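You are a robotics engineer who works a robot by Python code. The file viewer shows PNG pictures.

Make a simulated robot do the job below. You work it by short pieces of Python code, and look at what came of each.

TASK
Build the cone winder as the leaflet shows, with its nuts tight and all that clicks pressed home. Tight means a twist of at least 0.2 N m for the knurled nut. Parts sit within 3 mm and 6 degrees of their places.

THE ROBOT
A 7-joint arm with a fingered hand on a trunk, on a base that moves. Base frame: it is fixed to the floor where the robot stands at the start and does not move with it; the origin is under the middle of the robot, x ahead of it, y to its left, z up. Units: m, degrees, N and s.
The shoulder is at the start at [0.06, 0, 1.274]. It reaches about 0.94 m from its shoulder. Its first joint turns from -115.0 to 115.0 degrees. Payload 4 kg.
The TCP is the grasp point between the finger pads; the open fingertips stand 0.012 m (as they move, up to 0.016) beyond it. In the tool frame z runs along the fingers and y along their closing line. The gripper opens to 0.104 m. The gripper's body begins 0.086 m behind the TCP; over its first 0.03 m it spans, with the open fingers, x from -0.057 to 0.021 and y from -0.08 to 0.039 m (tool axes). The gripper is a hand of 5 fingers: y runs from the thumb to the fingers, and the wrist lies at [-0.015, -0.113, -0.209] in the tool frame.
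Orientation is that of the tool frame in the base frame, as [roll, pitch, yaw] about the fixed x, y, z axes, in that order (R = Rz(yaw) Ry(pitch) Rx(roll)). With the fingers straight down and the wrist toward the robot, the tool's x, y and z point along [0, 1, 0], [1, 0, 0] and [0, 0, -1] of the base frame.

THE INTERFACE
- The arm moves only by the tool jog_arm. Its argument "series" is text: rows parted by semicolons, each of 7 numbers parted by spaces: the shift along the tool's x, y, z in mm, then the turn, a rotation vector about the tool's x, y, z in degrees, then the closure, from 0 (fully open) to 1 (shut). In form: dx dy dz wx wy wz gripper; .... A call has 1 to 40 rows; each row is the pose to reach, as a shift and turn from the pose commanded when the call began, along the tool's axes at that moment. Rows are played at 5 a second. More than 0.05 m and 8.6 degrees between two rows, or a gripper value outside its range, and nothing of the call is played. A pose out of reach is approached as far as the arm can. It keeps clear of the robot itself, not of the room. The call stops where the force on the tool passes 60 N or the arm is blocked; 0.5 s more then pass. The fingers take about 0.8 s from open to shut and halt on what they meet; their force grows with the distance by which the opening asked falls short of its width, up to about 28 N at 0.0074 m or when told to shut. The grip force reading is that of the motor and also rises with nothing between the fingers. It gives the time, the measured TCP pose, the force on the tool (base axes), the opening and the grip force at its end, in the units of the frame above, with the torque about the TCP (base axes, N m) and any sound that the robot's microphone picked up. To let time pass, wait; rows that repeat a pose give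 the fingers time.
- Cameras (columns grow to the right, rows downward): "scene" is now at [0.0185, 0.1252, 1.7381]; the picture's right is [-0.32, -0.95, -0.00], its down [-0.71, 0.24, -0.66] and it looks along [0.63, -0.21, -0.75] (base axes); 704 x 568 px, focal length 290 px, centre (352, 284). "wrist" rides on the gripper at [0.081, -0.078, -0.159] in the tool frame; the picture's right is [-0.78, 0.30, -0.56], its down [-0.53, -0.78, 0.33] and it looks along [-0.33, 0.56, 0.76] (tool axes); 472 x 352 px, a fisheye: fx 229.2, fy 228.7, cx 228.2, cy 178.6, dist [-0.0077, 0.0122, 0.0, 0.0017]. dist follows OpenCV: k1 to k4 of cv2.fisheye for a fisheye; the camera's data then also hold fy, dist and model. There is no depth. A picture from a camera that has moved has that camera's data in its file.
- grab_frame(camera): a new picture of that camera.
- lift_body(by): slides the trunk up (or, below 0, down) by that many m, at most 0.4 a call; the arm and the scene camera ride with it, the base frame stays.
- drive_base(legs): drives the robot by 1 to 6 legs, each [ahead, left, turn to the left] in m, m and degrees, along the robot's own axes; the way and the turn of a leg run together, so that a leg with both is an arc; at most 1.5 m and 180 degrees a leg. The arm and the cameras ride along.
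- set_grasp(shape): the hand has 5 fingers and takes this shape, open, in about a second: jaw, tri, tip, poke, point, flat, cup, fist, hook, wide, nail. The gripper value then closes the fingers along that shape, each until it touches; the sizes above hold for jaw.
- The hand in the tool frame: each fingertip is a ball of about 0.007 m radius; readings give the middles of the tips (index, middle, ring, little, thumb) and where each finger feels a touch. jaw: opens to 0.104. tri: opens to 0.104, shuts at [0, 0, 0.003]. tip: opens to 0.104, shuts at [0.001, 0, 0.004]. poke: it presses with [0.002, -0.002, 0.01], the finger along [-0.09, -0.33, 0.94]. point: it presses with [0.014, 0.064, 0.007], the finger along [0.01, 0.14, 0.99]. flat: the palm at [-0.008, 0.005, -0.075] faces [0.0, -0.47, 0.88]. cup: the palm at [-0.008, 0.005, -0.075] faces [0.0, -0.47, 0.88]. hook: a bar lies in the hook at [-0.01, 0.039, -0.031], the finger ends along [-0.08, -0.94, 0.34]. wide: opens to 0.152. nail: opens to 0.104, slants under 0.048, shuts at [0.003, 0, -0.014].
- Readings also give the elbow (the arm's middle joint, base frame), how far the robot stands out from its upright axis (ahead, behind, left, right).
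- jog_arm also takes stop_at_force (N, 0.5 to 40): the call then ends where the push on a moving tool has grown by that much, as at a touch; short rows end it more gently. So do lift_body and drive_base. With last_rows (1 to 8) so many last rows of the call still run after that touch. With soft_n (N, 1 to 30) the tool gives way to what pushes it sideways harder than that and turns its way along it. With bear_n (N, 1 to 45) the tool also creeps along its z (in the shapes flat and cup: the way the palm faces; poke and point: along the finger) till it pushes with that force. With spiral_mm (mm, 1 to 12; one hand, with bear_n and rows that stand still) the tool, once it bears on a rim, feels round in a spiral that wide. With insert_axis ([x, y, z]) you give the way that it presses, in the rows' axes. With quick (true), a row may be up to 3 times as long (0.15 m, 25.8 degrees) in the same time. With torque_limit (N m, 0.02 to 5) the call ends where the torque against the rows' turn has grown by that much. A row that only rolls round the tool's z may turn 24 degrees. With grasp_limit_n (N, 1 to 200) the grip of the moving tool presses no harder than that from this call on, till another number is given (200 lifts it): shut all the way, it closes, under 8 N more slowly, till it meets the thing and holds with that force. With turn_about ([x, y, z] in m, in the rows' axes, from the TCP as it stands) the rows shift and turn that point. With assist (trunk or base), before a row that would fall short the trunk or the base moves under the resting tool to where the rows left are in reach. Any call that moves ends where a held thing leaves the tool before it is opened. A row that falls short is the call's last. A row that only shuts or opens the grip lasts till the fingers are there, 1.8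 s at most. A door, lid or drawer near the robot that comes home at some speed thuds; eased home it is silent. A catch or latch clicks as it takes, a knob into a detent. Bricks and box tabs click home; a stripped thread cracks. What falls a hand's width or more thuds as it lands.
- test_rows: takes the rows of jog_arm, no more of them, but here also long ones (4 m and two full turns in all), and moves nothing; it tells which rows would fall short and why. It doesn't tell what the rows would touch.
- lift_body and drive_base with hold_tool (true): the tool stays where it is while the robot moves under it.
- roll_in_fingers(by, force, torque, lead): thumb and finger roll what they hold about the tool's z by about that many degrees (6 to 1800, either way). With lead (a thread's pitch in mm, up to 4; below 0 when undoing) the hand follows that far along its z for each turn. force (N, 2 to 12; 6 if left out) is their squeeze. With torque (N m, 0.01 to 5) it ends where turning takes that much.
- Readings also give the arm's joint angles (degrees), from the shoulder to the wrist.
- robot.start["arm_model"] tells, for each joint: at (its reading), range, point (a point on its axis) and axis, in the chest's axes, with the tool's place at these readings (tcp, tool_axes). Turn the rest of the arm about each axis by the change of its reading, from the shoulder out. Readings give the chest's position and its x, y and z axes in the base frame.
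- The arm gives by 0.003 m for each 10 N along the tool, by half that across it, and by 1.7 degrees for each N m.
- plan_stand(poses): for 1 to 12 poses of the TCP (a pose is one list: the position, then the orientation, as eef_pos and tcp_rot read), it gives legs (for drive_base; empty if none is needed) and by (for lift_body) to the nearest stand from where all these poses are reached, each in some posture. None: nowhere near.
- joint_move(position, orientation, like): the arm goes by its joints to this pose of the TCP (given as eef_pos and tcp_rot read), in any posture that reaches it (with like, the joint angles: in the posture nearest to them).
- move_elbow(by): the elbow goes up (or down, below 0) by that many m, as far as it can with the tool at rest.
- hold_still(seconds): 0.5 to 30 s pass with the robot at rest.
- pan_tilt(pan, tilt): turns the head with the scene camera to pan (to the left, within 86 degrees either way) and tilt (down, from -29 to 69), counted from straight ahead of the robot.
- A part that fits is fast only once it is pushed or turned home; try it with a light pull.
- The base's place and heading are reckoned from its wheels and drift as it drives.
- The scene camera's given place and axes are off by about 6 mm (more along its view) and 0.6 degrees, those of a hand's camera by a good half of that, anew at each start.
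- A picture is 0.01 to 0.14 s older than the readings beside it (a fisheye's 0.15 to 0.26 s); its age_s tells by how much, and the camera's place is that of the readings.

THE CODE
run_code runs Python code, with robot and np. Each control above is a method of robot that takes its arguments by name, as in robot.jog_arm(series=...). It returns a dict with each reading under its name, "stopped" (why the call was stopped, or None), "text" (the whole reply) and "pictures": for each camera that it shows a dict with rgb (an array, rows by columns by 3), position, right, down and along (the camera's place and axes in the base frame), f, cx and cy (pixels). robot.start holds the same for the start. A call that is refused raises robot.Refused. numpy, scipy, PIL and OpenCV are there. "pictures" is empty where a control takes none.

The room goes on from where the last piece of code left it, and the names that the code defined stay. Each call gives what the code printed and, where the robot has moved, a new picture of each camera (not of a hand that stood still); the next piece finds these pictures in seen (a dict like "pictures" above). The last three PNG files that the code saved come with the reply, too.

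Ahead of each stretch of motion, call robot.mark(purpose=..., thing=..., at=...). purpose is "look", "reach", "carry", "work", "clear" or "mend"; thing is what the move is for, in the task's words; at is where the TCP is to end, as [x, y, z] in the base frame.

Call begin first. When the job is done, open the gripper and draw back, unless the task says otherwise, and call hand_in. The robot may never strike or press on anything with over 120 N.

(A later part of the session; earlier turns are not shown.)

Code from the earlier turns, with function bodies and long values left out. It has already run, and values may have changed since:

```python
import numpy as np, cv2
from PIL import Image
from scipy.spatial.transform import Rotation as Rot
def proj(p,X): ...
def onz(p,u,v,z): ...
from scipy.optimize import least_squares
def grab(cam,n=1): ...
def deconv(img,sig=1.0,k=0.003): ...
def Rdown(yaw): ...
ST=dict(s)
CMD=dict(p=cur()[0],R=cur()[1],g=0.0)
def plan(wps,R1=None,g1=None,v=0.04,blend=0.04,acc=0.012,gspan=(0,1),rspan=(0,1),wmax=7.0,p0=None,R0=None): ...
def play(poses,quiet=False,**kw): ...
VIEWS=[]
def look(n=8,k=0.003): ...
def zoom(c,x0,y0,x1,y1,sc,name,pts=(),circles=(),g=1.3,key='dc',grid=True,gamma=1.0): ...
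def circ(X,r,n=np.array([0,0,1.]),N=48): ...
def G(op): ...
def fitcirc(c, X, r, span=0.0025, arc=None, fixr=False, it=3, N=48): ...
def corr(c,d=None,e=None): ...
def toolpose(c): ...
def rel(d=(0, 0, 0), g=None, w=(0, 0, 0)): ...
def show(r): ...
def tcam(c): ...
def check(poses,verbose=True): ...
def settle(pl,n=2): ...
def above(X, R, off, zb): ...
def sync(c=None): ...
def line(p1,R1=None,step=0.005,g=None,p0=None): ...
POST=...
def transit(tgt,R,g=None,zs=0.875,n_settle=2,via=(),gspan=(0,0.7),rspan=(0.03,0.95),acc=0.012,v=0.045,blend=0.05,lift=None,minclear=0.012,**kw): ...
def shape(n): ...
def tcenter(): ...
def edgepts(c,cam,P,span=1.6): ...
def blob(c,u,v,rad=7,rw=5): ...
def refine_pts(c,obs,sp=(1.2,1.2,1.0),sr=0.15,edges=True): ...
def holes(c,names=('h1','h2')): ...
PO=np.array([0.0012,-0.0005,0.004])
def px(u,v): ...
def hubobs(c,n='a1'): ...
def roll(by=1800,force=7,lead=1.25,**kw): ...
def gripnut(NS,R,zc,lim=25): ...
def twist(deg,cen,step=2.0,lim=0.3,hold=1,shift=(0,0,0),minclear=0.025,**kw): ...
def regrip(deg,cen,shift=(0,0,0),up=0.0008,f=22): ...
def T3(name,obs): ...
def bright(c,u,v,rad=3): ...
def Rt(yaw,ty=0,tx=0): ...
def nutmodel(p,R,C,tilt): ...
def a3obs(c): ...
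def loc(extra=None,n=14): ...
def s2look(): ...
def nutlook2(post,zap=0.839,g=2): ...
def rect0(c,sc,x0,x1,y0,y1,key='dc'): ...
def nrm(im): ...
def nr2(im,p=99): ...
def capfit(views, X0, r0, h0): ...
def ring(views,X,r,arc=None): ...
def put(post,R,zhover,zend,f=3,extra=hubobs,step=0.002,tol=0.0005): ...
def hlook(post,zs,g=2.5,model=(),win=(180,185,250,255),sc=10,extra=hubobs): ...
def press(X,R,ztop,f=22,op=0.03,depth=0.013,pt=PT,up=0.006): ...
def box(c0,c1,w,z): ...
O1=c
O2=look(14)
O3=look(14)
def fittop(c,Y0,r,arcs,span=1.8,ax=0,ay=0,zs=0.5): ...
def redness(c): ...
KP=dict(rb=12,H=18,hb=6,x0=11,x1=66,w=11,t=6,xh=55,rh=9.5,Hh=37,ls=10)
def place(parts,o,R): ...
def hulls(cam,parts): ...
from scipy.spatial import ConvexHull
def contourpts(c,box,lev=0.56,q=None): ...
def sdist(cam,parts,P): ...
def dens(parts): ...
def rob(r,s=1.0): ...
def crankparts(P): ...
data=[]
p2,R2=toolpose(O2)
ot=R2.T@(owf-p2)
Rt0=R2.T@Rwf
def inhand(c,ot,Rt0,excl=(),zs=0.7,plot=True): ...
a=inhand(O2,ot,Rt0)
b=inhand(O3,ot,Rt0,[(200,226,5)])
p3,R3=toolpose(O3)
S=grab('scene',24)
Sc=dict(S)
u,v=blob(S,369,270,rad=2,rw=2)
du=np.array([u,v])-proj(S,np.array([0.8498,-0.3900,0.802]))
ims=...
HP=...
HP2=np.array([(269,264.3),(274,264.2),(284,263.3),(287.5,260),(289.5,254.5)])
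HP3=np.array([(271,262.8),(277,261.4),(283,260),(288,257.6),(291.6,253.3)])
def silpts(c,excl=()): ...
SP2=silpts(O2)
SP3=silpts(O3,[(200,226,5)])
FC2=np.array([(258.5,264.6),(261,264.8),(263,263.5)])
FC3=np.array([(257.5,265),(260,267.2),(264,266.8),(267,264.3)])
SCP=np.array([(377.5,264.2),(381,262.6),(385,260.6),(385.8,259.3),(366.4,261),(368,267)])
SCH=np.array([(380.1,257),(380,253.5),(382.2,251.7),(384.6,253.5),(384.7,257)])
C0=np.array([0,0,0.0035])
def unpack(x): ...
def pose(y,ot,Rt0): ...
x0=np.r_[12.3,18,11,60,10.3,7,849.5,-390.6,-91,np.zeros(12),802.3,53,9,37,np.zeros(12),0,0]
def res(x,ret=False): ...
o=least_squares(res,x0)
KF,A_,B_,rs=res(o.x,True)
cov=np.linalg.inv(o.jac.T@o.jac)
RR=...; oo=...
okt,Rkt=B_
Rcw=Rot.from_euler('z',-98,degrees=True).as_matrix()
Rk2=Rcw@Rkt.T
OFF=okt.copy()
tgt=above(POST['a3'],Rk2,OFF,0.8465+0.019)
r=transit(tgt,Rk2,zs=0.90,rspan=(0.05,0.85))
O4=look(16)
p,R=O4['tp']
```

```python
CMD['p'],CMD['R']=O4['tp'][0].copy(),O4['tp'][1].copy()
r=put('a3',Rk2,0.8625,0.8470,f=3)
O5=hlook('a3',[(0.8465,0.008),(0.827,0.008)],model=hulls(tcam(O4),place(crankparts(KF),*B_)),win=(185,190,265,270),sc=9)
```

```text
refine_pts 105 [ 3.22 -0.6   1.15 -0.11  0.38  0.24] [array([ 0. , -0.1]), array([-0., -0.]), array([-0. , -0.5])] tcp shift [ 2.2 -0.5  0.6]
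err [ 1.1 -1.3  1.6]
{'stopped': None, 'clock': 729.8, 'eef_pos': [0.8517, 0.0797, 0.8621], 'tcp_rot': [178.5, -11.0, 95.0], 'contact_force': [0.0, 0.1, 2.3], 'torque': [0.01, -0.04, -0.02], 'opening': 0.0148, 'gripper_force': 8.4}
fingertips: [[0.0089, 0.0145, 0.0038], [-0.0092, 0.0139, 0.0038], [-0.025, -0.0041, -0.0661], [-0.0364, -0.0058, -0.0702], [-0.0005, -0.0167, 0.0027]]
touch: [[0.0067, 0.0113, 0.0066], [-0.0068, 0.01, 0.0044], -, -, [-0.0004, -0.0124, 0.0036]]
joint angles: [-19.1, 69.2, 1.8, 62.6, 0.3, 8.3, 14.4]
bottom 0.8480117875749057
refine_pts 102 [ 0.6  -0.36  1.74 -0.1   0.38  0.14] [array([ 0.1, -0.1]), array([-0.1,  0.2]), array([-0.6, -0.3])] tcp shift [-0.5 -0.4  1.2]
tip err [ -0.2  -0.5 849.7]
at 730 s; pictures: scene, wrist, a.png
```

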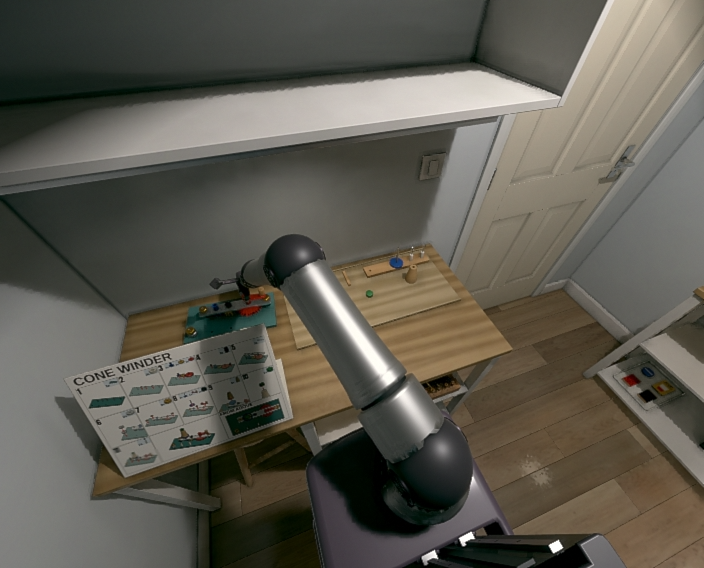

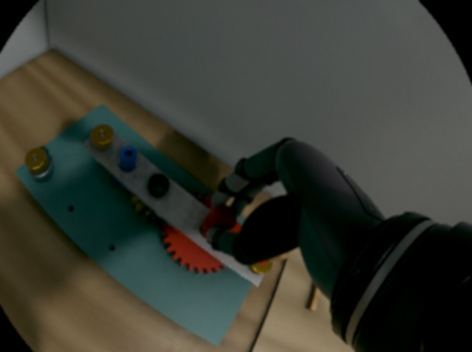

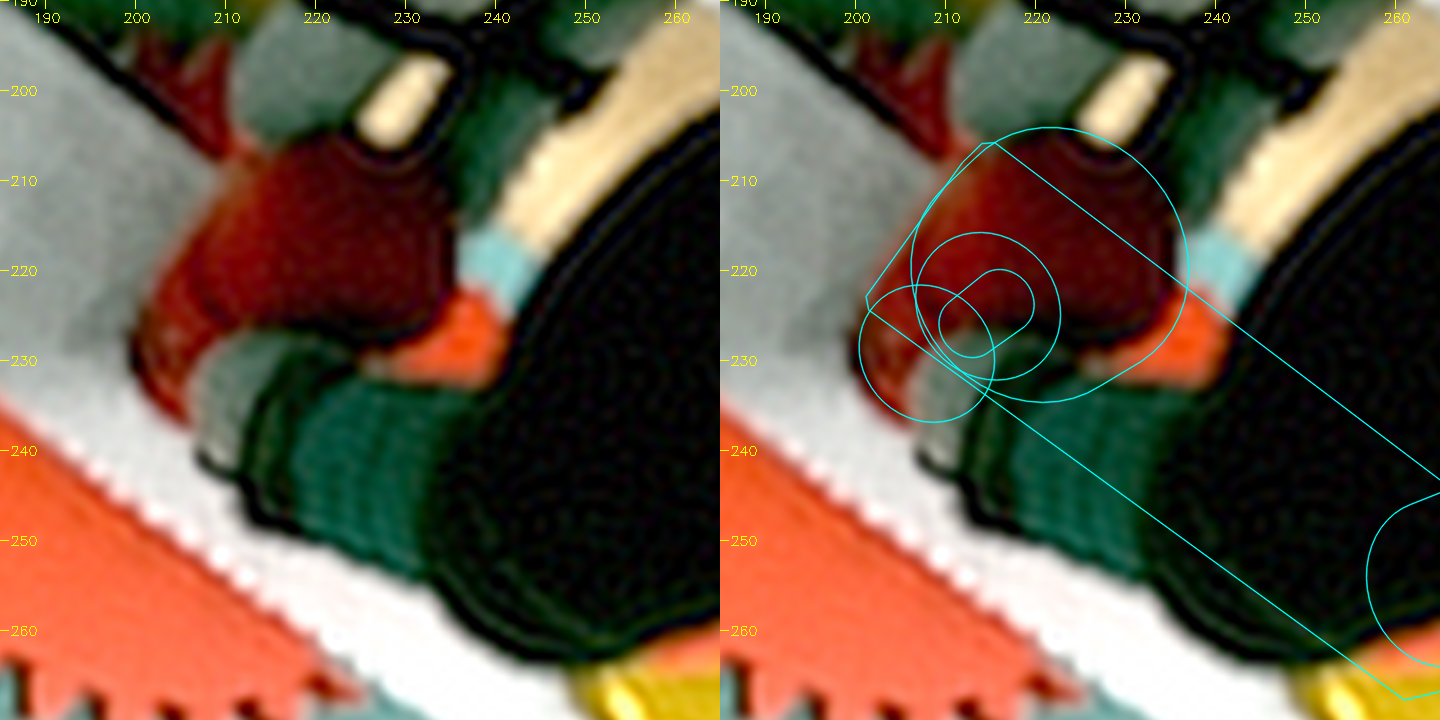

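```python
robot.mark(purpose='work',thing='red crank',at=[0.851,0.080,0.858])
sync(O5)
r=play(line(CMD['p']-[0,0,0.009],CMD['R'],0.0015),stop_at_force=14); print(r['text'])
O6=hlook('a3',[(0.8465,0.008),(0.827,0.008)],model=hulls(tcam(O4),place(crankparts(KF),*B_)),win=(185,190,305,280),sc=6)
```

```text
{'stopped': "stopped in row 7: the force on the tool changed by as much as was asked; the commanded pose now lies on the row's line, as far along as the tool got", 'clock': 732.0, 'eef_pos': [0.8532, 0.0804, 0.8612], 'tcp_rot': [178.2, -10.6, 95.1], 'contact_force': [-0.6, 0.6, 4.0], 'torque': [-0.01, -0.04, 0.02], 'opening': 0.0158, 'gripper_force': 12.2}
clock: 732.0
eef_pos: [0.8532, 0.0804, 0.8612]
tcp_rot: [178.2, -10.6, 95.1]
contact_force: [-0.6, 0.6, 4.0]
torque: [-0.01, -0.04, 0.02]
opening: 0.0158
gripper_force: 12.2
shape: tri
fingertips: [[0.0077, 0.0136, 0.004], [-0.0086, 0.0124, 0.0028], [-0.025, -0.0041, -0.0661], [-0.0364, -0.0058, -0.0702], [0.0002, -0.0172, 0.0025]]
touch: [[0.006, 0.0099, 0.006], [-0.0074, 0.009, 0.0042], -, -, [0.0003, -0.0128, 0.004]]
joint angles: [-19.5, 69.5, 1.2, 62.2, 0.4, 8.2, 14.6]
elbow: [0.4866, -0.0639, 1.2925]
joints allow a turn about the tool's z of: [70.0, -80.0]
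trunk travel left (down, up): [-0.752, 0.238]
robot x, y, heading: [0.1084, -0.1515, -3.0]
stands out: [0.781, 0.276, 0.295, 0.276]
chest position: [0.1133, -0.1483, 1.1719]
chest axes: [[0.9983, -0.058, -0.0017], [0.058, 0.9983, -0.0013], [0.0018, 0.0012, 1.0]]
head pan, tilt: [-18.8, 48.4]
heard: snap
stopped in row 7: the force on the tool changed by as much as was asked; the commanded pose now lies on the row's line, as far along as the tool got
refine_pts 102 [ 2.24 -1.55  1.19 -0.09  0.48  0.2 ] [array([ 0.2, -0.2]), array([0. , 0.4]), array([-0.2, -0.5])] tcp shift [ 0.9 -1.5  0.5]
tip err [  1.3   0.2 847.6]
at 732 s; pictures: scene, wrist, a.png
```

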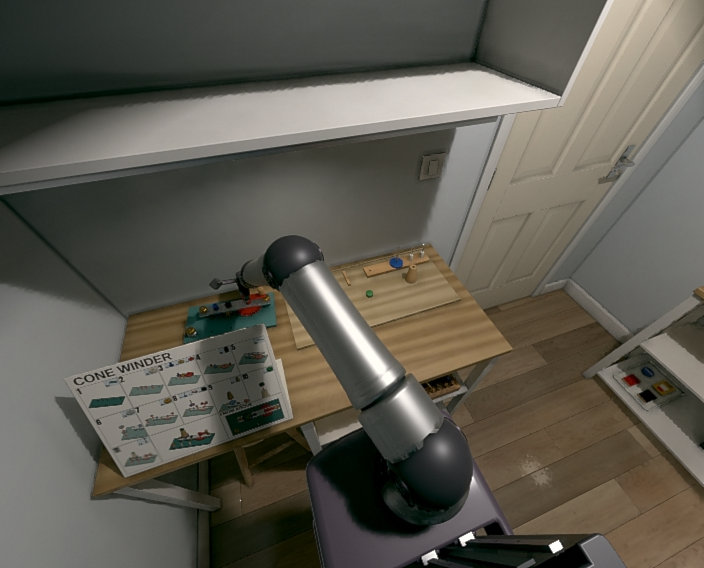

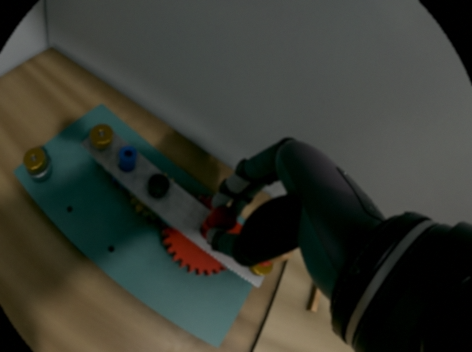

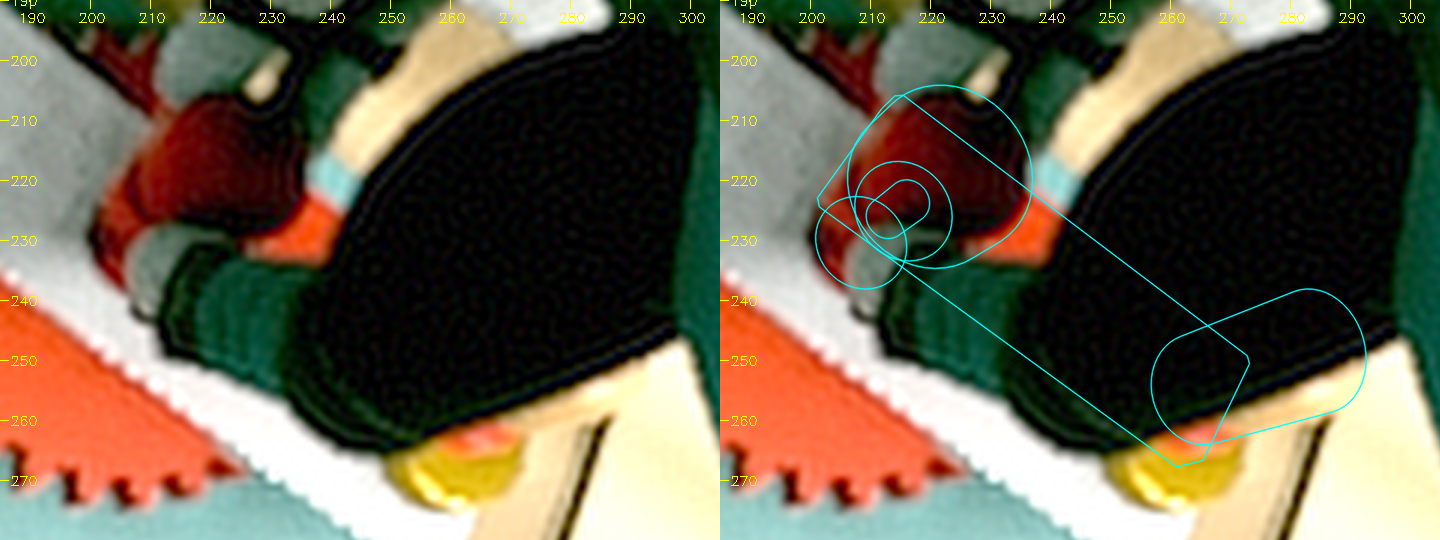

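```python
ims=[]
for i in (44,105,121,123):
    cc=corr(VIEWS[i]); X=np.array([0.843,-0.505,0.811]); u,v=proj(cc,X)
    try:
        X1,r1,e1=fitcirc(cc,X,0.027,span=0.004); print(i,X1.round(4),round(r1,4),round(e1,2))
    except Exception as e: print(e); X1=X; r1=0.027
    ims.append(zoom(cc,u-45,v-50,u+65,v+35,6,None,g=1.8,gamma=0.8,circles=[circ(X1,r1),circ(X1,0.003),circ(X1*[1,1,0]+[0,0,0.888],0.003),circ(X1*[1,1,0]+[0,0,0.803],r1)])[:509,:659])
Image.fromarray(np.vstack([np.hstack(ims[:2]),np.hstack(ims[2:])])).save('a.png')
```

```text
44 [ 0.8432 -0.5027  0.811 ] 0.0278 0.37
105 [ 0.843 -0.505  0.811] 0.0263 0.78
121 [ 0.8442 -0.5053  0.811 ] 0.0275 0.23
123 [ 0.8438 -0.5028  0.811 ] 0.0274 0.18
at 732 s; pictures: a.png
```

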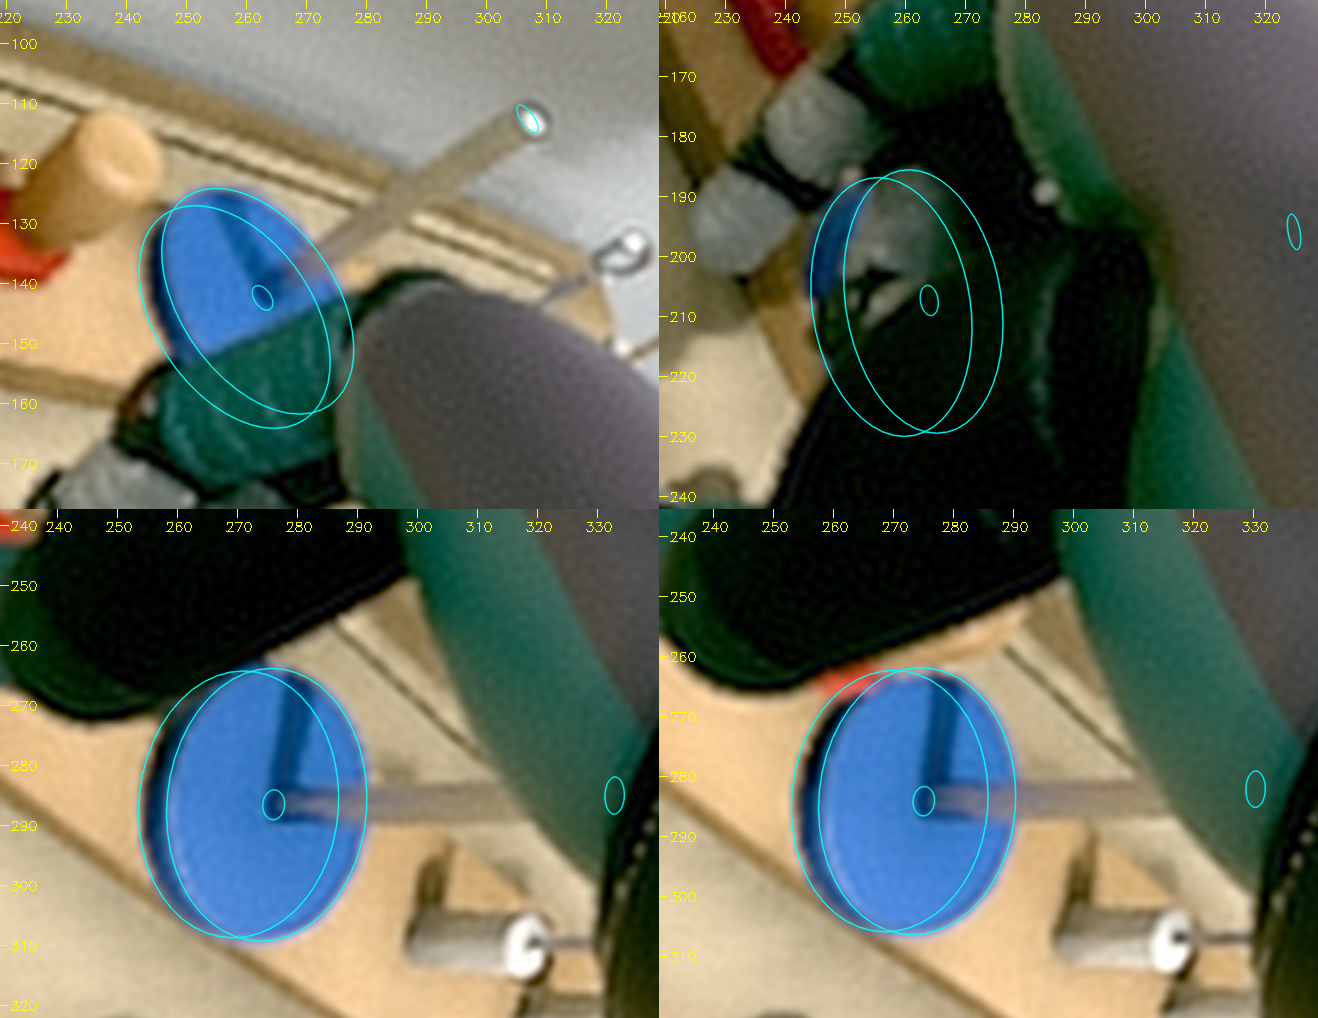

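```python
sync(O6)
robot.mark(purpose='clear',thing='red crank',at=[0.852,0.080,0.90])
p0=CMD['p'].copy(); R0=CMD['R'].copy()
r=play([(p0,R0,G(0.036)),(p0+[0,0,0.004],R0,G(0.04)),(p0+[0,0,0.016],R0,G(0.04))],quiet=True); print(r['stopped'],r['contact_force'],r.get('touch'))
Xs=np.array([0.8437,-0.5038])
Rs=Rt(-5,-8); print(Rs.round(3))
tgt=above(Xs,Rs,PO,0.903)
robot.mark(purpose='reach',thing='blue spindle',at=[0.844,-0.504,0.852])
r=transit(tgt,Rs,G(0.05),zs=0.93,blend=0.035)
shape('tip'); print(ST['fingertips'])
O7=look(14); cc=corr(O7); X1,r1,e1=fitcirc(cc,np.r_[Xs,0.810],0.027,span=0.004); print(X1,r1,e1)
u,v=proj(cc,np.r_[Xs,0.84])
Image.fromarray(np.hstack([zoom(cc,u-50,v-45,u+50,v+45,7,None,g=1.8,gamma=0.8,circles=cs) for cs in ((),[circ(X1,r1),circ(X1,0.0033),circ(X1*[1,1,0]+[0,0,0.888],0.0033),circ(X1*[1,1,0]+[0,0,0.803],r1)])])).save('a.png')
```

```text
None [0.8, 0.6, -0.9] None
[[ 0.086  0.996 -0.012]
 [ 0.986 -0.087 -0.139]
 [-0.139  0.    -0.99 ]]
rows 18 leaflet clear 0.086 ik err 0.0000 q [ 34.  75.  19.  43. -10.  28. -28.]
{'stopped': None, 'clock': 739.8, 'eef_pos': [0.8463, -0.5067, 0.9036], 'tcp_rot': [-179.6, 7.8, 85.4], 'contact_force': [1.1, 0.5, -0.4], 'torque': [0.02, -0.03, -0.01], 'opening': 0.0486, 'gripper_force': 0.1}
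[33.6, 74.9, 18.3, 42.1, -8.6, 28.5, -29.3]
[[0.0011, 0.0575, 0.003], [-0.0091, -0.0023, -0.0432], [-0.025, -0.0063, -0.0559], [-0.0361, -0.0082, -0.0619], [0.0, -0.0588, 0.0023]]
[ 0.845  -0.5036  0.81  ] 0.028549979623269803 0.3676952819782823
at 741 s; pictures: scene, wrist, a.png
```

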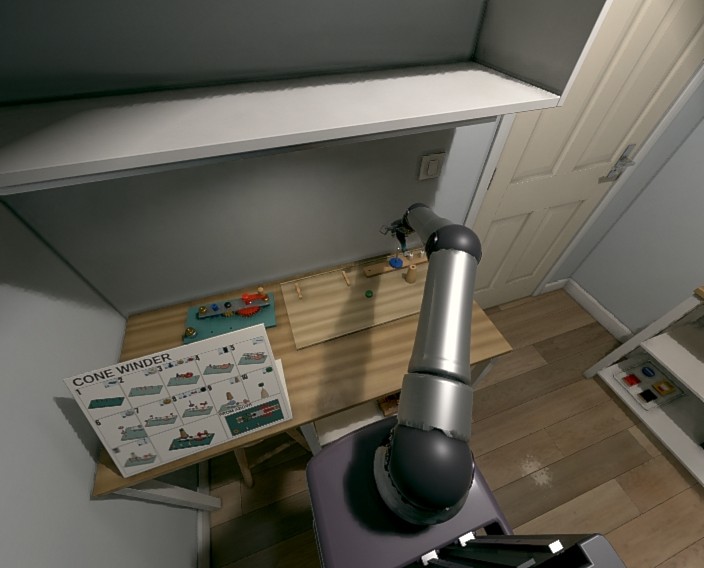

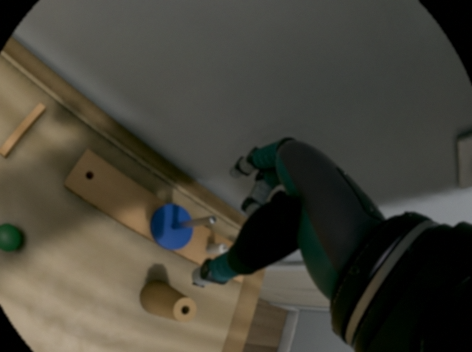

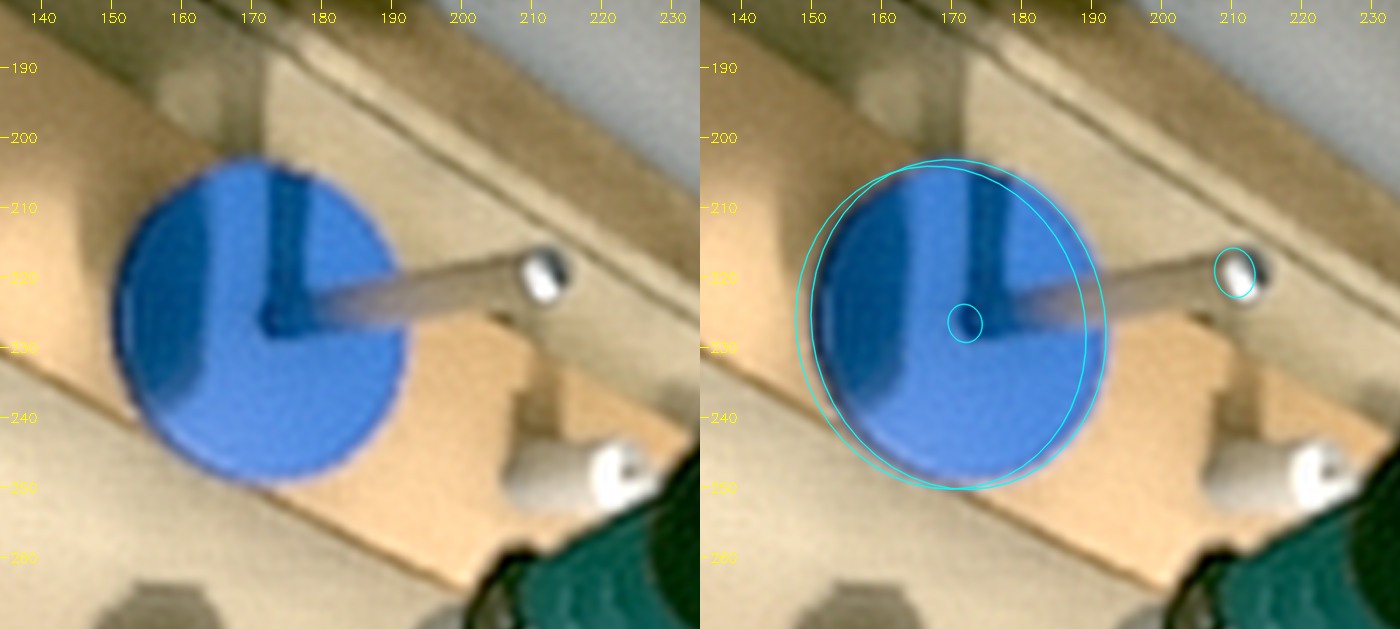

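```python
cc=corr(O7)
for z in (0.808,0.81,0.812): print(z,onz(cc,174,226.4,z))
for z in (0.884,0.886,0.888,0.89): print(z,onz(cc,211.8,219.2,z))
c44=corr(VIEWS[44])
def tri2(obs):
    o=least_squares(lambda X:np.ravel([proj(c_,X)-[u,v] for c_,u,v in obs]),[0.84,-0.5,0.85],x_scale=1e-3); return o.x,o.fun.round(1)
print(tri2([(cc,211.8,219.2),(c44,307.5,112.7)]))
print(tri2([(cc,174,226.4),(c44,264,141.5),(corr(O3),276.5,284),(corr(O1),277,286.5)]))
print(toolpose(O7)[0])
```

```text
0.808 [ 0.8468 -0.507   0.808 ]
0.81 [ 0.8462 -0.5062  0.81  ]
0.812 [ 0.8456 -0.5053  0.812 ]
0.884 [ 0.8474 -0.5076  0.884 ]
0.886 [ 0.8465 -0.5063  0.886 ]
0.888 [ 0.8457 -0.505   0.888 ]
0.89 [ 0.8448 -0.5038  0.89  ]
(array([ 0.8457, -0.5061,  0.8868]), array([ 0.1,  0.6, -0.4, -0.6]))
(array([ 0.8453, -0.506 ,  0.8109]), array([-0. ,  0.6, -0. , -0.1,  0.4,  0.1, -0.4, -0.6]))
[ 0.8455 -0.5056  0.9048]
at 741 s; pictures: none, as the robot has not moved
```

```python
sync(O7); Xs=np.array([0.8457,-0.5057]); Rs=Rt(-5,8)
tgt=above(Xs,Rs,PO,0.850)
pl=plan([tgt],Rs,G(0.026),acc=0.004,rspan=(0,0.6),gspan=(0,0.8)); print(len(pl)); check(pl)
r=play(settle(pl,2)); show(r)
O8=look(14); cc=corr(O8); p,R=toolpose(O8); print(p+R@PO)
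X1,r1,e1=fitcirc(cc,np.r_[Xs,0.8105],0.0275,span=0.003); print(X1,r1,e1)
Image.fromarray(np.hstack([zoom(cc,165,175,275,265,6.5,None,g=1.8,gamma=0.8,circles=cs) for cs in ((),[circ(np.r_[Xs,0.8105],0.0275),circ(np.r_[Xs,0.8105],0.0033),circ(np.r_[Xs,0.850],0.0033),circ(np.r_[Xs,0.887],0.0033)])])).save('a.png')
```

```text
7
rows 7 leaflet clear 0.403 ik err 0.0001 q [ 37.  90.  30.  22.  -2.  43. -39.]
{'stopped': None, 'clock': 743.1, 'eef_pos': [0.8455, -0.5094, 0.8532], 'tcp_rot': [-179.7, -7.8, 84.8], 'contact_force': [-0.7, 0.0, 0.4], 'torque': [-0.01, -0.01, 0.01], 'opening': 0.0242, 'gripper_force': 0.0}
mean force: [0.14, 0.3, -0.13]
fingertips: [[-0.0002, 0.0198, 0.004], [-0.0087, -0.0038, -0.0464], [-0.025, -0.0063, -0.0559], [-0.0361, -0.0082, -0.0619], [0.0003, -0.0212, 0.0031]]
joint angles: [37.0, 89.9, 29.7, 21.7, -1.3, 43.0, -38.6]
[ 0.8448 -0.5069  0.8494]
[ 0.8434 -0.5042  0.8105] 0.0281177586118206 0.5040759388099278
at 743 s; pictures: scene, wrist, a.png
```

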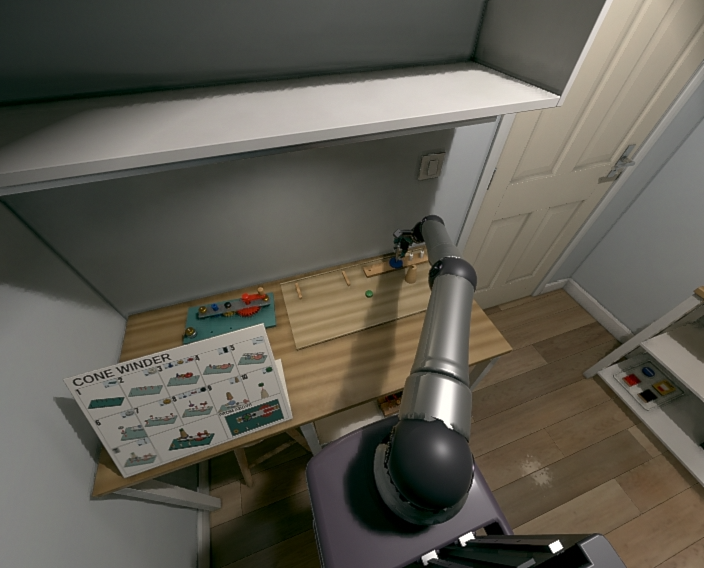

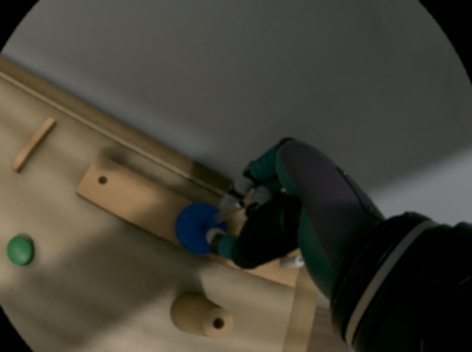

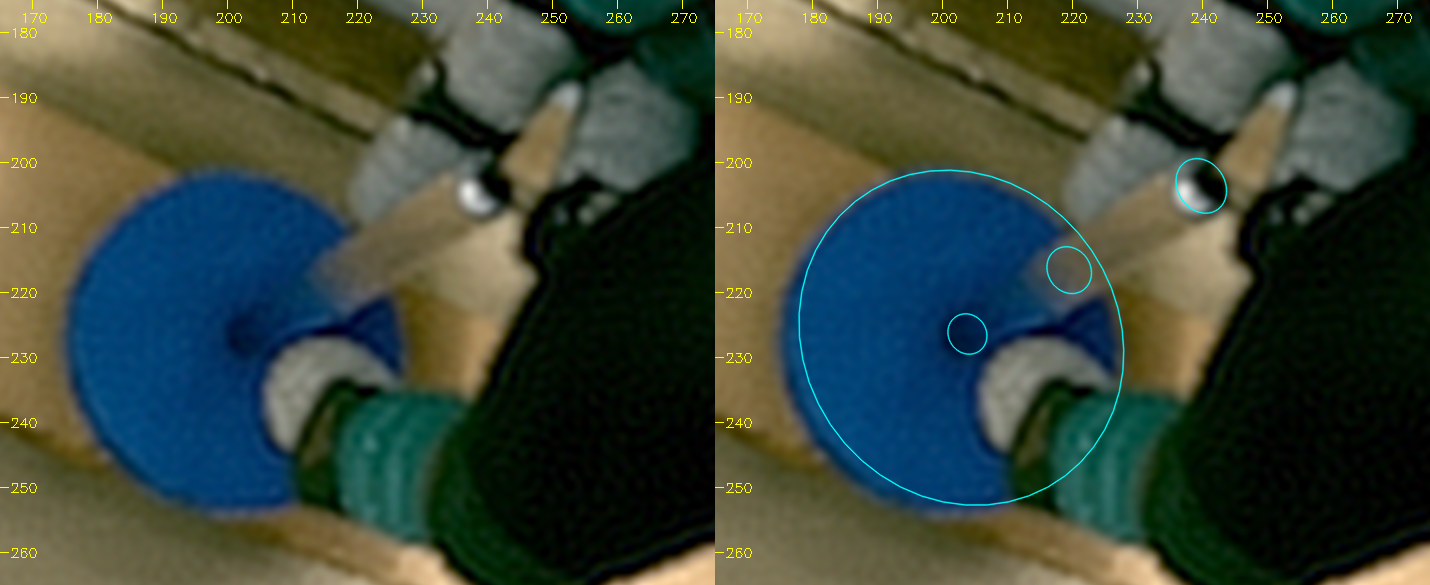

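```python
r=play([rel((1.6,0,0)),rel((1.6,0,0),G(0.018))]+[rel((1.6,0,0),1.0)]*3,grasp_limit_n=10); show(r); tcenter()
O9=look(14)
Image.fromarray(zoom(corr(O9),165,175,275,265,8,None,g=1.8,gamma=0.8)).save('a.png')
```

```text
{'stopped': None, 'clock': 745.5, 'eef_pos': [0.8456, -0.5086, 0.8538], 'tcp_rot': [-179.8, -7.8, 84.9], 'contact_force': [0.5, 0.2, 0.0], 'torque': [0.03, -0.01, 0.01], 'opening': 0.0036, 'gripper_force': 10.1}
mean force: [0.0, -0.03, 0.02]
fingertips: [[0.0021, 0.0093, 0.0046], [-0.0092, -0.0034, -0.0538], [-0.0247, -0.0064, -0.0622], [-0.0366, -0.0078, -0.068], [-0.0002, -0.008, 0.0032]]
touch: [[0.0026, 0.0042, 0.0041], -, -, -, [0.0022, -0.0029, 0.0032]]
joint angles: [37.1, 89.4, 29.6, 22.6, -1.4, 42.6, -38.4]
touch mid [2.4 0.6 3.6]
at 746 s; pictures: scene, wrist, a.png
```

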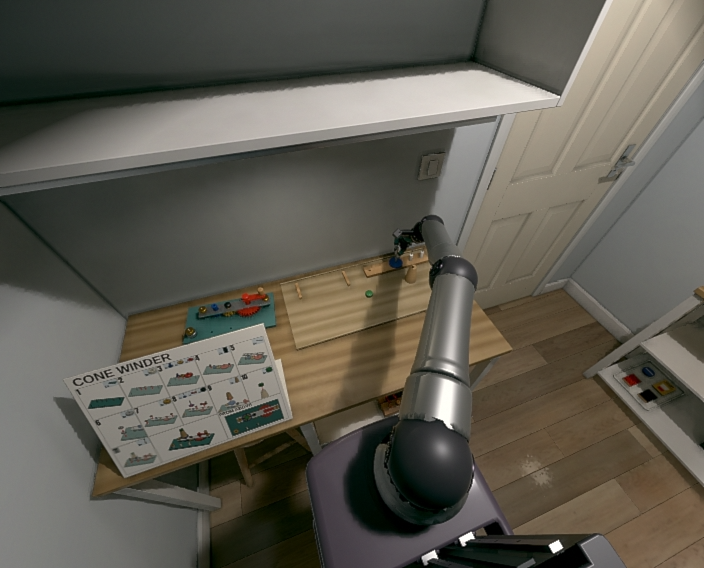

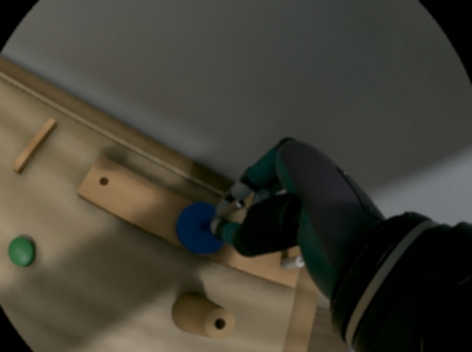

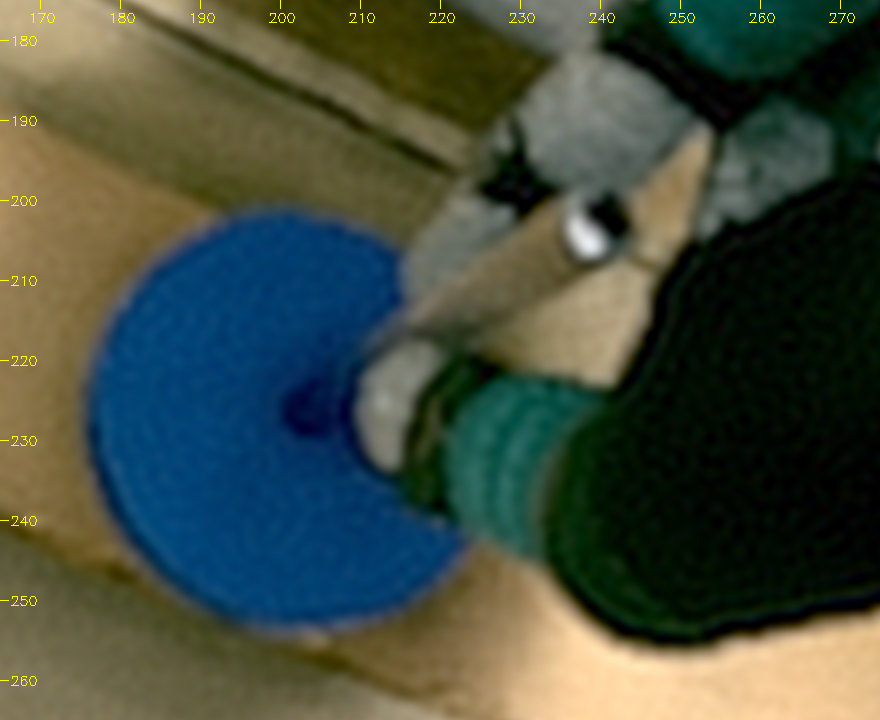

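```python
robot.mark(purpose='carry',thing='blue spindle',at=[0.864,0.186,0.90])
p0=CMD['p'].copy()
r=play(settle([(p0+[0,0,k*1e-3],CMD['R'],1.0) for k in (3,8,15,24,34)],2)); show(r); tcenter()
O10=look(14)
Image.fromarray(np.hstack([zoom(corr(c_),165,175,275,265,6.5,None,g=1.8,gamma=0.8) for c_ in (O9,O10)])).save('a.png')
```

```text
{'stopped': None, 'clock': 747.1, 'eef_pos': [0.8451, -0.5065, 0.8883], 'tcp_rot': [-179.7, -7.8, 84.8], 'contact_force': [0.4, -0.2, -1.1], 'torque': [0.0, 0.0, -0.01], 'opening': 0.0046, 'gripper_force': 9.8}
mean force: [-0.25, 0.22, -0.43]
fingertips: [[0.0013, 0.0093, 0.0037], [-0.008, -0.002, -0.0591], [-0.025, -0.0045, -0.0655], [-0.0368, -0.0056, -0.0711], [0.0, -0.0078, 0.0018]]
touch: [[0.0014, 0.0038, 0.0041], -, -, -, [0.0019, -0.0029, 0.0032]]
joint angles: [37.8, 84.8, 29.0, 26.5, -1.4, 43.0, -36.6]
touch mid [1.6 0.5 3.6]
at 747 s; pictures: scene, wrist, a.png
```

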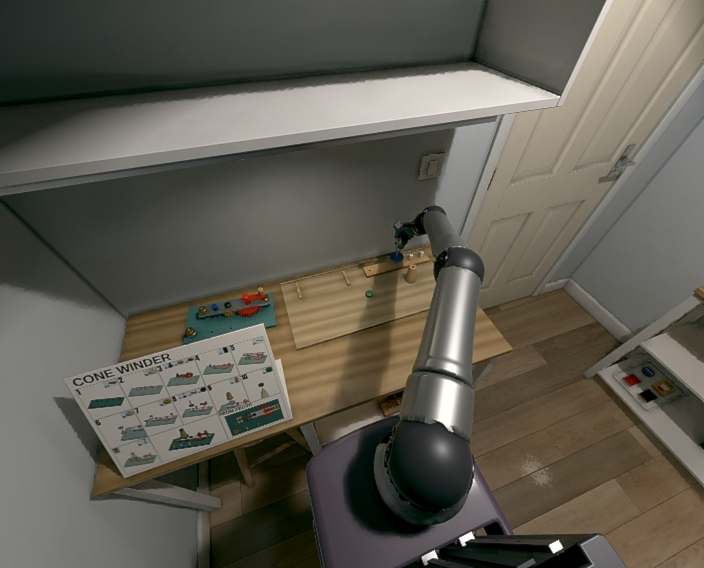

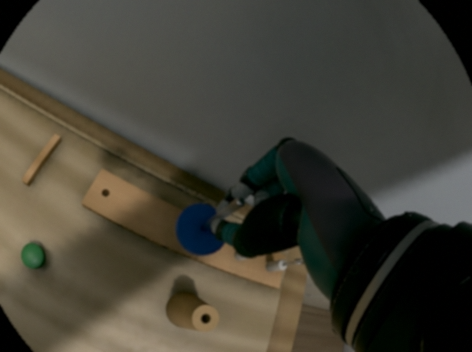

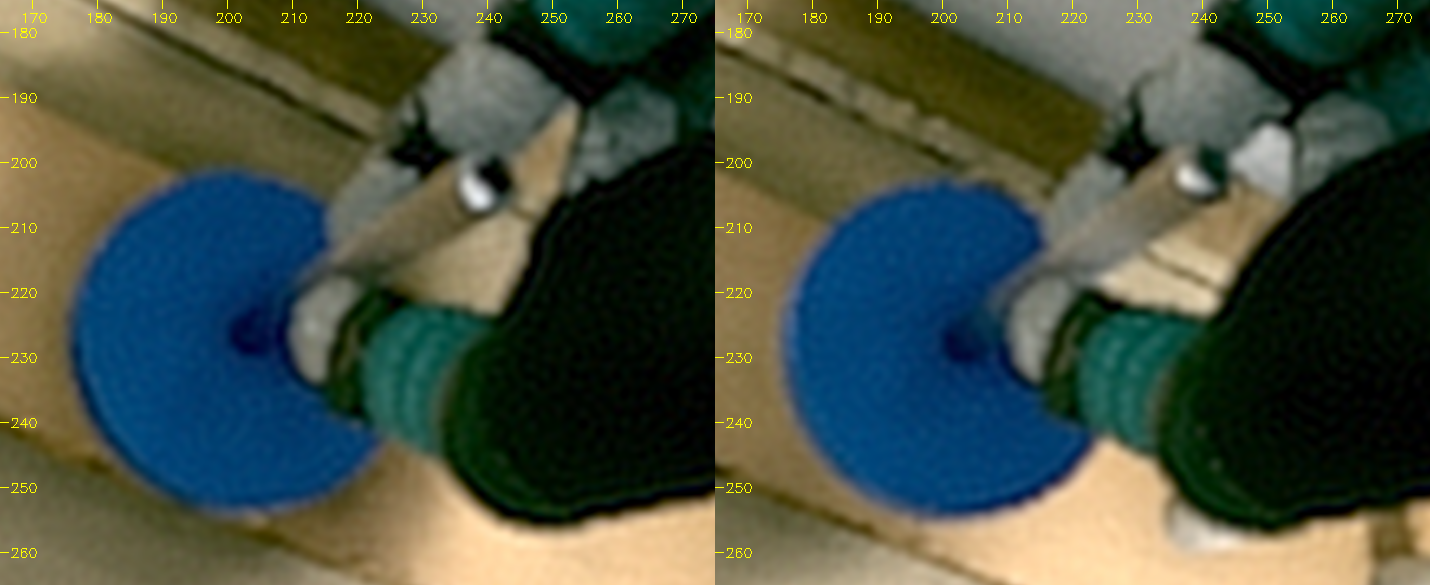

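```python
def cylpts(r,z0,z1,e=0.6):
    t=np.linspace(0,2*np.pi,72,endpoint=False); cy=lambda r,z:np.stack([r*np.cos(t),r*np.sin(t),z+0*t],1)
    return np.vstack([cy(r-e,z0),cy(r,z0+e),cy(r,z1-e),cy(r-e,z1)])
def silfit_pts(c,cam,part,keep=None,span=2.0):
    uv=proj(cam,part); h=ConvexHull(uv); P=part[h.vertices]; e,n=edgepts(c,cam,P,span)
    m=np.ones(len(e),bool) if keep is None else keep(e); return e[m]
def axisR(a):
    a=np.array(a,float); a/=np.linalg.norm(a); x=np.cross([0,1,0],a); x/=np.linalg.norm(x); return np.stack([x,np.cross(a,x),a],1)
def spin_fit(c,o0,a0,top,keep,L=77.0,r=27.3,th=6.5,pinch=None,dist=None):
    cam=tcam(c); part=cylpts(r,-th,0); x=np.r_[np.array(o0)*1e3,np.array(a0[:2])/-a0[2],r]; x00=x.copy()
    def mod(x): R=axisR([x[3],x[4],-1]); return x[:3]*1e-3,R,x[:3]*1e-3+cylpts(x[5],-th,0)@R.T*1e-3
    for it in range(3):
        E=silfit_pts(c,cam,mod(x)[2],keep,2.5 if it==0 else 1.5)
        def f(x):
            o,R,pp=mod(x); out=[rob(sdist(cam,[pp],E)/0.4)*0.5,(proj(cam,o+R[:,2]*L*1e-3)-top)/0.6,[(x[5]-r)/0.3,(x[2]-x00[2])/1.0]]
            if pinch is not None:
                d=np.array(pinch)-x[:3]; d=d-R[:,2]*(d@R[:,2]); out.append(d[:2]/1.0)
            return np.concatenate(out)
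        x=least_squares(f,x).x
    o,R,pp=mod(x); print('disc top',(o*1e3).round(1),'axis',R[:,2].round(3),'r %.1f'%x[5],'at pinch',((o+R[:,2]*(0.0036-o[2])/R[2,2])*1e3).round(1),'stub',((o-R[:,2]*0.0165)*1e3).round(1))
    im=zoom(cam,165,175,275,265,6.5,None,g=1.8,gamma=0.8,circles=hulls(cam,[pp,o+cylpts(3.3,0,L+1)@R.T*1e-3]))
    for p in E: cv2.circle(im,(int((p[0]-165)*6.5),int((p[1]-175)*6.5)),1,(255,255,255),-1)
    return o,R,im
keep=lambda e:~((e[:,0]>213)&(e[:,1]>207)&(e[:,1]<246))
p9,R9=toolpose(O9); o0=R9.T@(np.array([0.8452,-0.5055,0.8105])-p9); a0=R9[2]; print(o0*1e3,a0)
A=spin_fit(O9,o0,a0,(239.5,203.3),keep); B=spin_fit(O10,o0,a0,(239.5,201.9),keep,pinch=(2,0,3.6))
Image.fromarray(np.hstack([A[2],B[2]])).save('a.png'); print('up in tool',toolpose(O10)[1][2])
```

```text
[-3.4058  0.0485 42.869 ] [ 0.1342 -0.0043 -0.9909]
disc top [-2.4 -0.4 42.6] axis [ 0.137  0.002 -0.991] r 27.4 at pinch [ 3.  -0.3  3.6] stub [-4.7 -0.4 59. ]
disc top [-2.7 -1.9 43.2] axis [ 0.139  0.04  -0.989] r 27.3 at pinch [ 2.9 -0.3  3.6] stub [-5.  -2.5 59.5]
up in tool [ 0.1348 -0.004  -0.9909]
at 747 s; pictures: a.png
```

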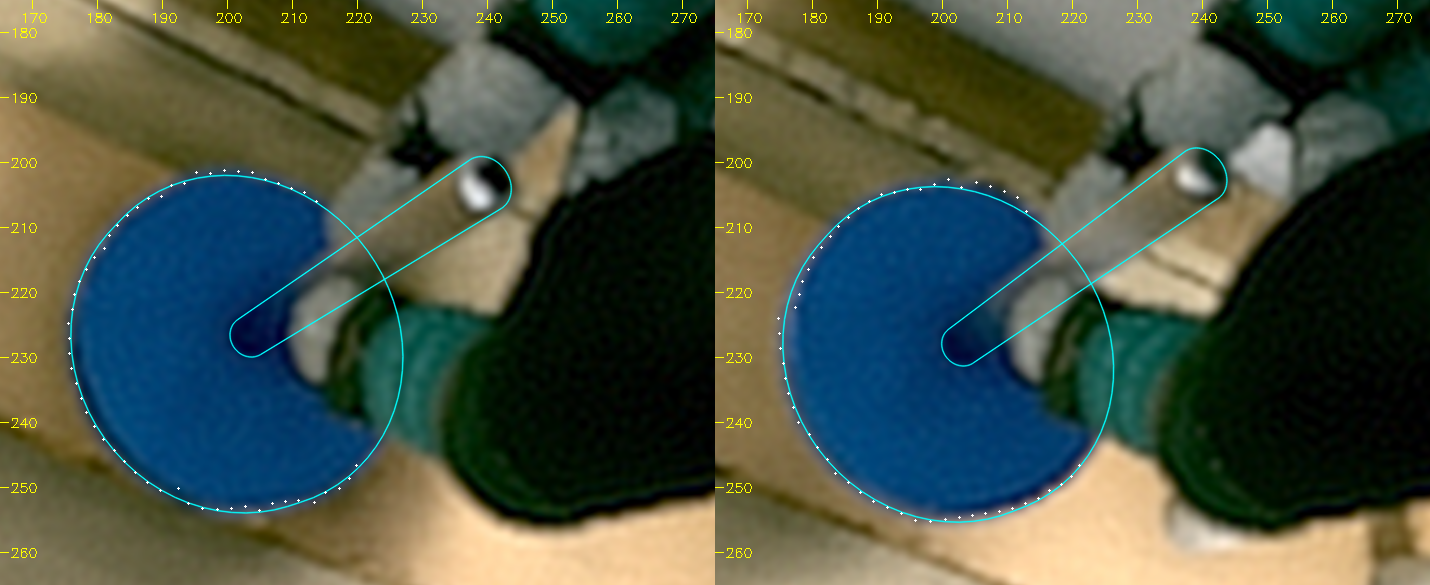

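```python
def upright(a,yaw):  # tool orientation that makes the in-hand axis a vertical
    a=np.array(a,float); a/=np.linalg.norm(a); v=np.cross(a,[0,0,-1.]); s=np.linalg.norm(v)
    return Rdown(yaw)@Rot.from_rotvec(v/(s+1e-12)*np.arcsin(s)).as_matrix()
asp=np.array([0.139,0.036,-0.989]); Rs2=upright(asp,15); print(Rs2@asp)
DT=np.array([-3.0,-1.6,43.8])*1e-3; OFF=DT-asp*0.008   # disc underside
tgt=above(POST['a1'],Rs2,OFF,0.8465+0.019); print(tgt)
r=transit(tgt,Rs2,zs=0.97,rspan=(0.1,0.85),blend=0.05); show(r); tcenter()
O11=look(16); cc=refine_pts(O11,holes(O11))
p,R=O11['tp']; print('err',((p+R@OFF-np.r_[POST['a1'],0.8655])*1e3).round(1))
C=spin_fit(O11,DT,asp,(239.5,201.9),keep,pinch=(2,0,3.6))
Image.fromarray(np.hstack([zoom(corr(O11),165,175,275,265,6.5,None,g=2.2,gamma=0.7),C[2]])).save('a.png')
```

```text
[-0.      0.      0.9994]
[0.8651 0.1847 0.9173]
rows 21 leaflet clear 0.103 ik err 0.0001 q [-26.  72.   3.  45.  -4.  23.  14.]
{'stopped': None, 'clock': 752.5, 'eef_pos': [0.8654, 0.1838, 0.9147], 'tcp_rot': [178.0, -7.5, 104.8], 'contact_force': [-1.2, 0.0, 0.5], 'torque': [-0.01, 0.01, -0.01], 'opening': 0.0049, 'gripper_force': 10.2}
[-25.9, 71.8, 4.2, 45.9, -7.5, 22.6, 16.1]
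mean force: [-0.06, -0.05, -0.76]
fingertips: [[0.0007, 0.0089, 0.0044], [-0.008, -0.002, -0.0591], [-0.025, -0.004, -0.0652], [-0.0368, -0.0056, -0.0711], [0.0003, -0.0074, 0.0033]]
touch: [[0.0025, 0.0042, 0.0041], -, -, -, [0.0023, -0.0028, 0.0026]]
joint angles: [-25.9, 71.8, 4.2, 45.9, -7.5, 22.6, 16.1]
touch mid [2.4 0.7 3.4]
refine_pts 30 [ 0.19  0.99  0.69 -0.11 -0.01 -0.16] [array([-0.1, -0.4]), array([-0.1, -0.2])] tcp shift [0.1 0.4 0.8]
err [-0.2 -1.5 -2.2]
disc top [-2.9 -1.8 43.5] axis [ 0.14   0.041 -0.989] r 27.7 at pinch [ 2.7 -0.1  3.6] stub [-5.2 -2.4 59.8]
at 753 s; pictures: scene, wrist, a.png
```

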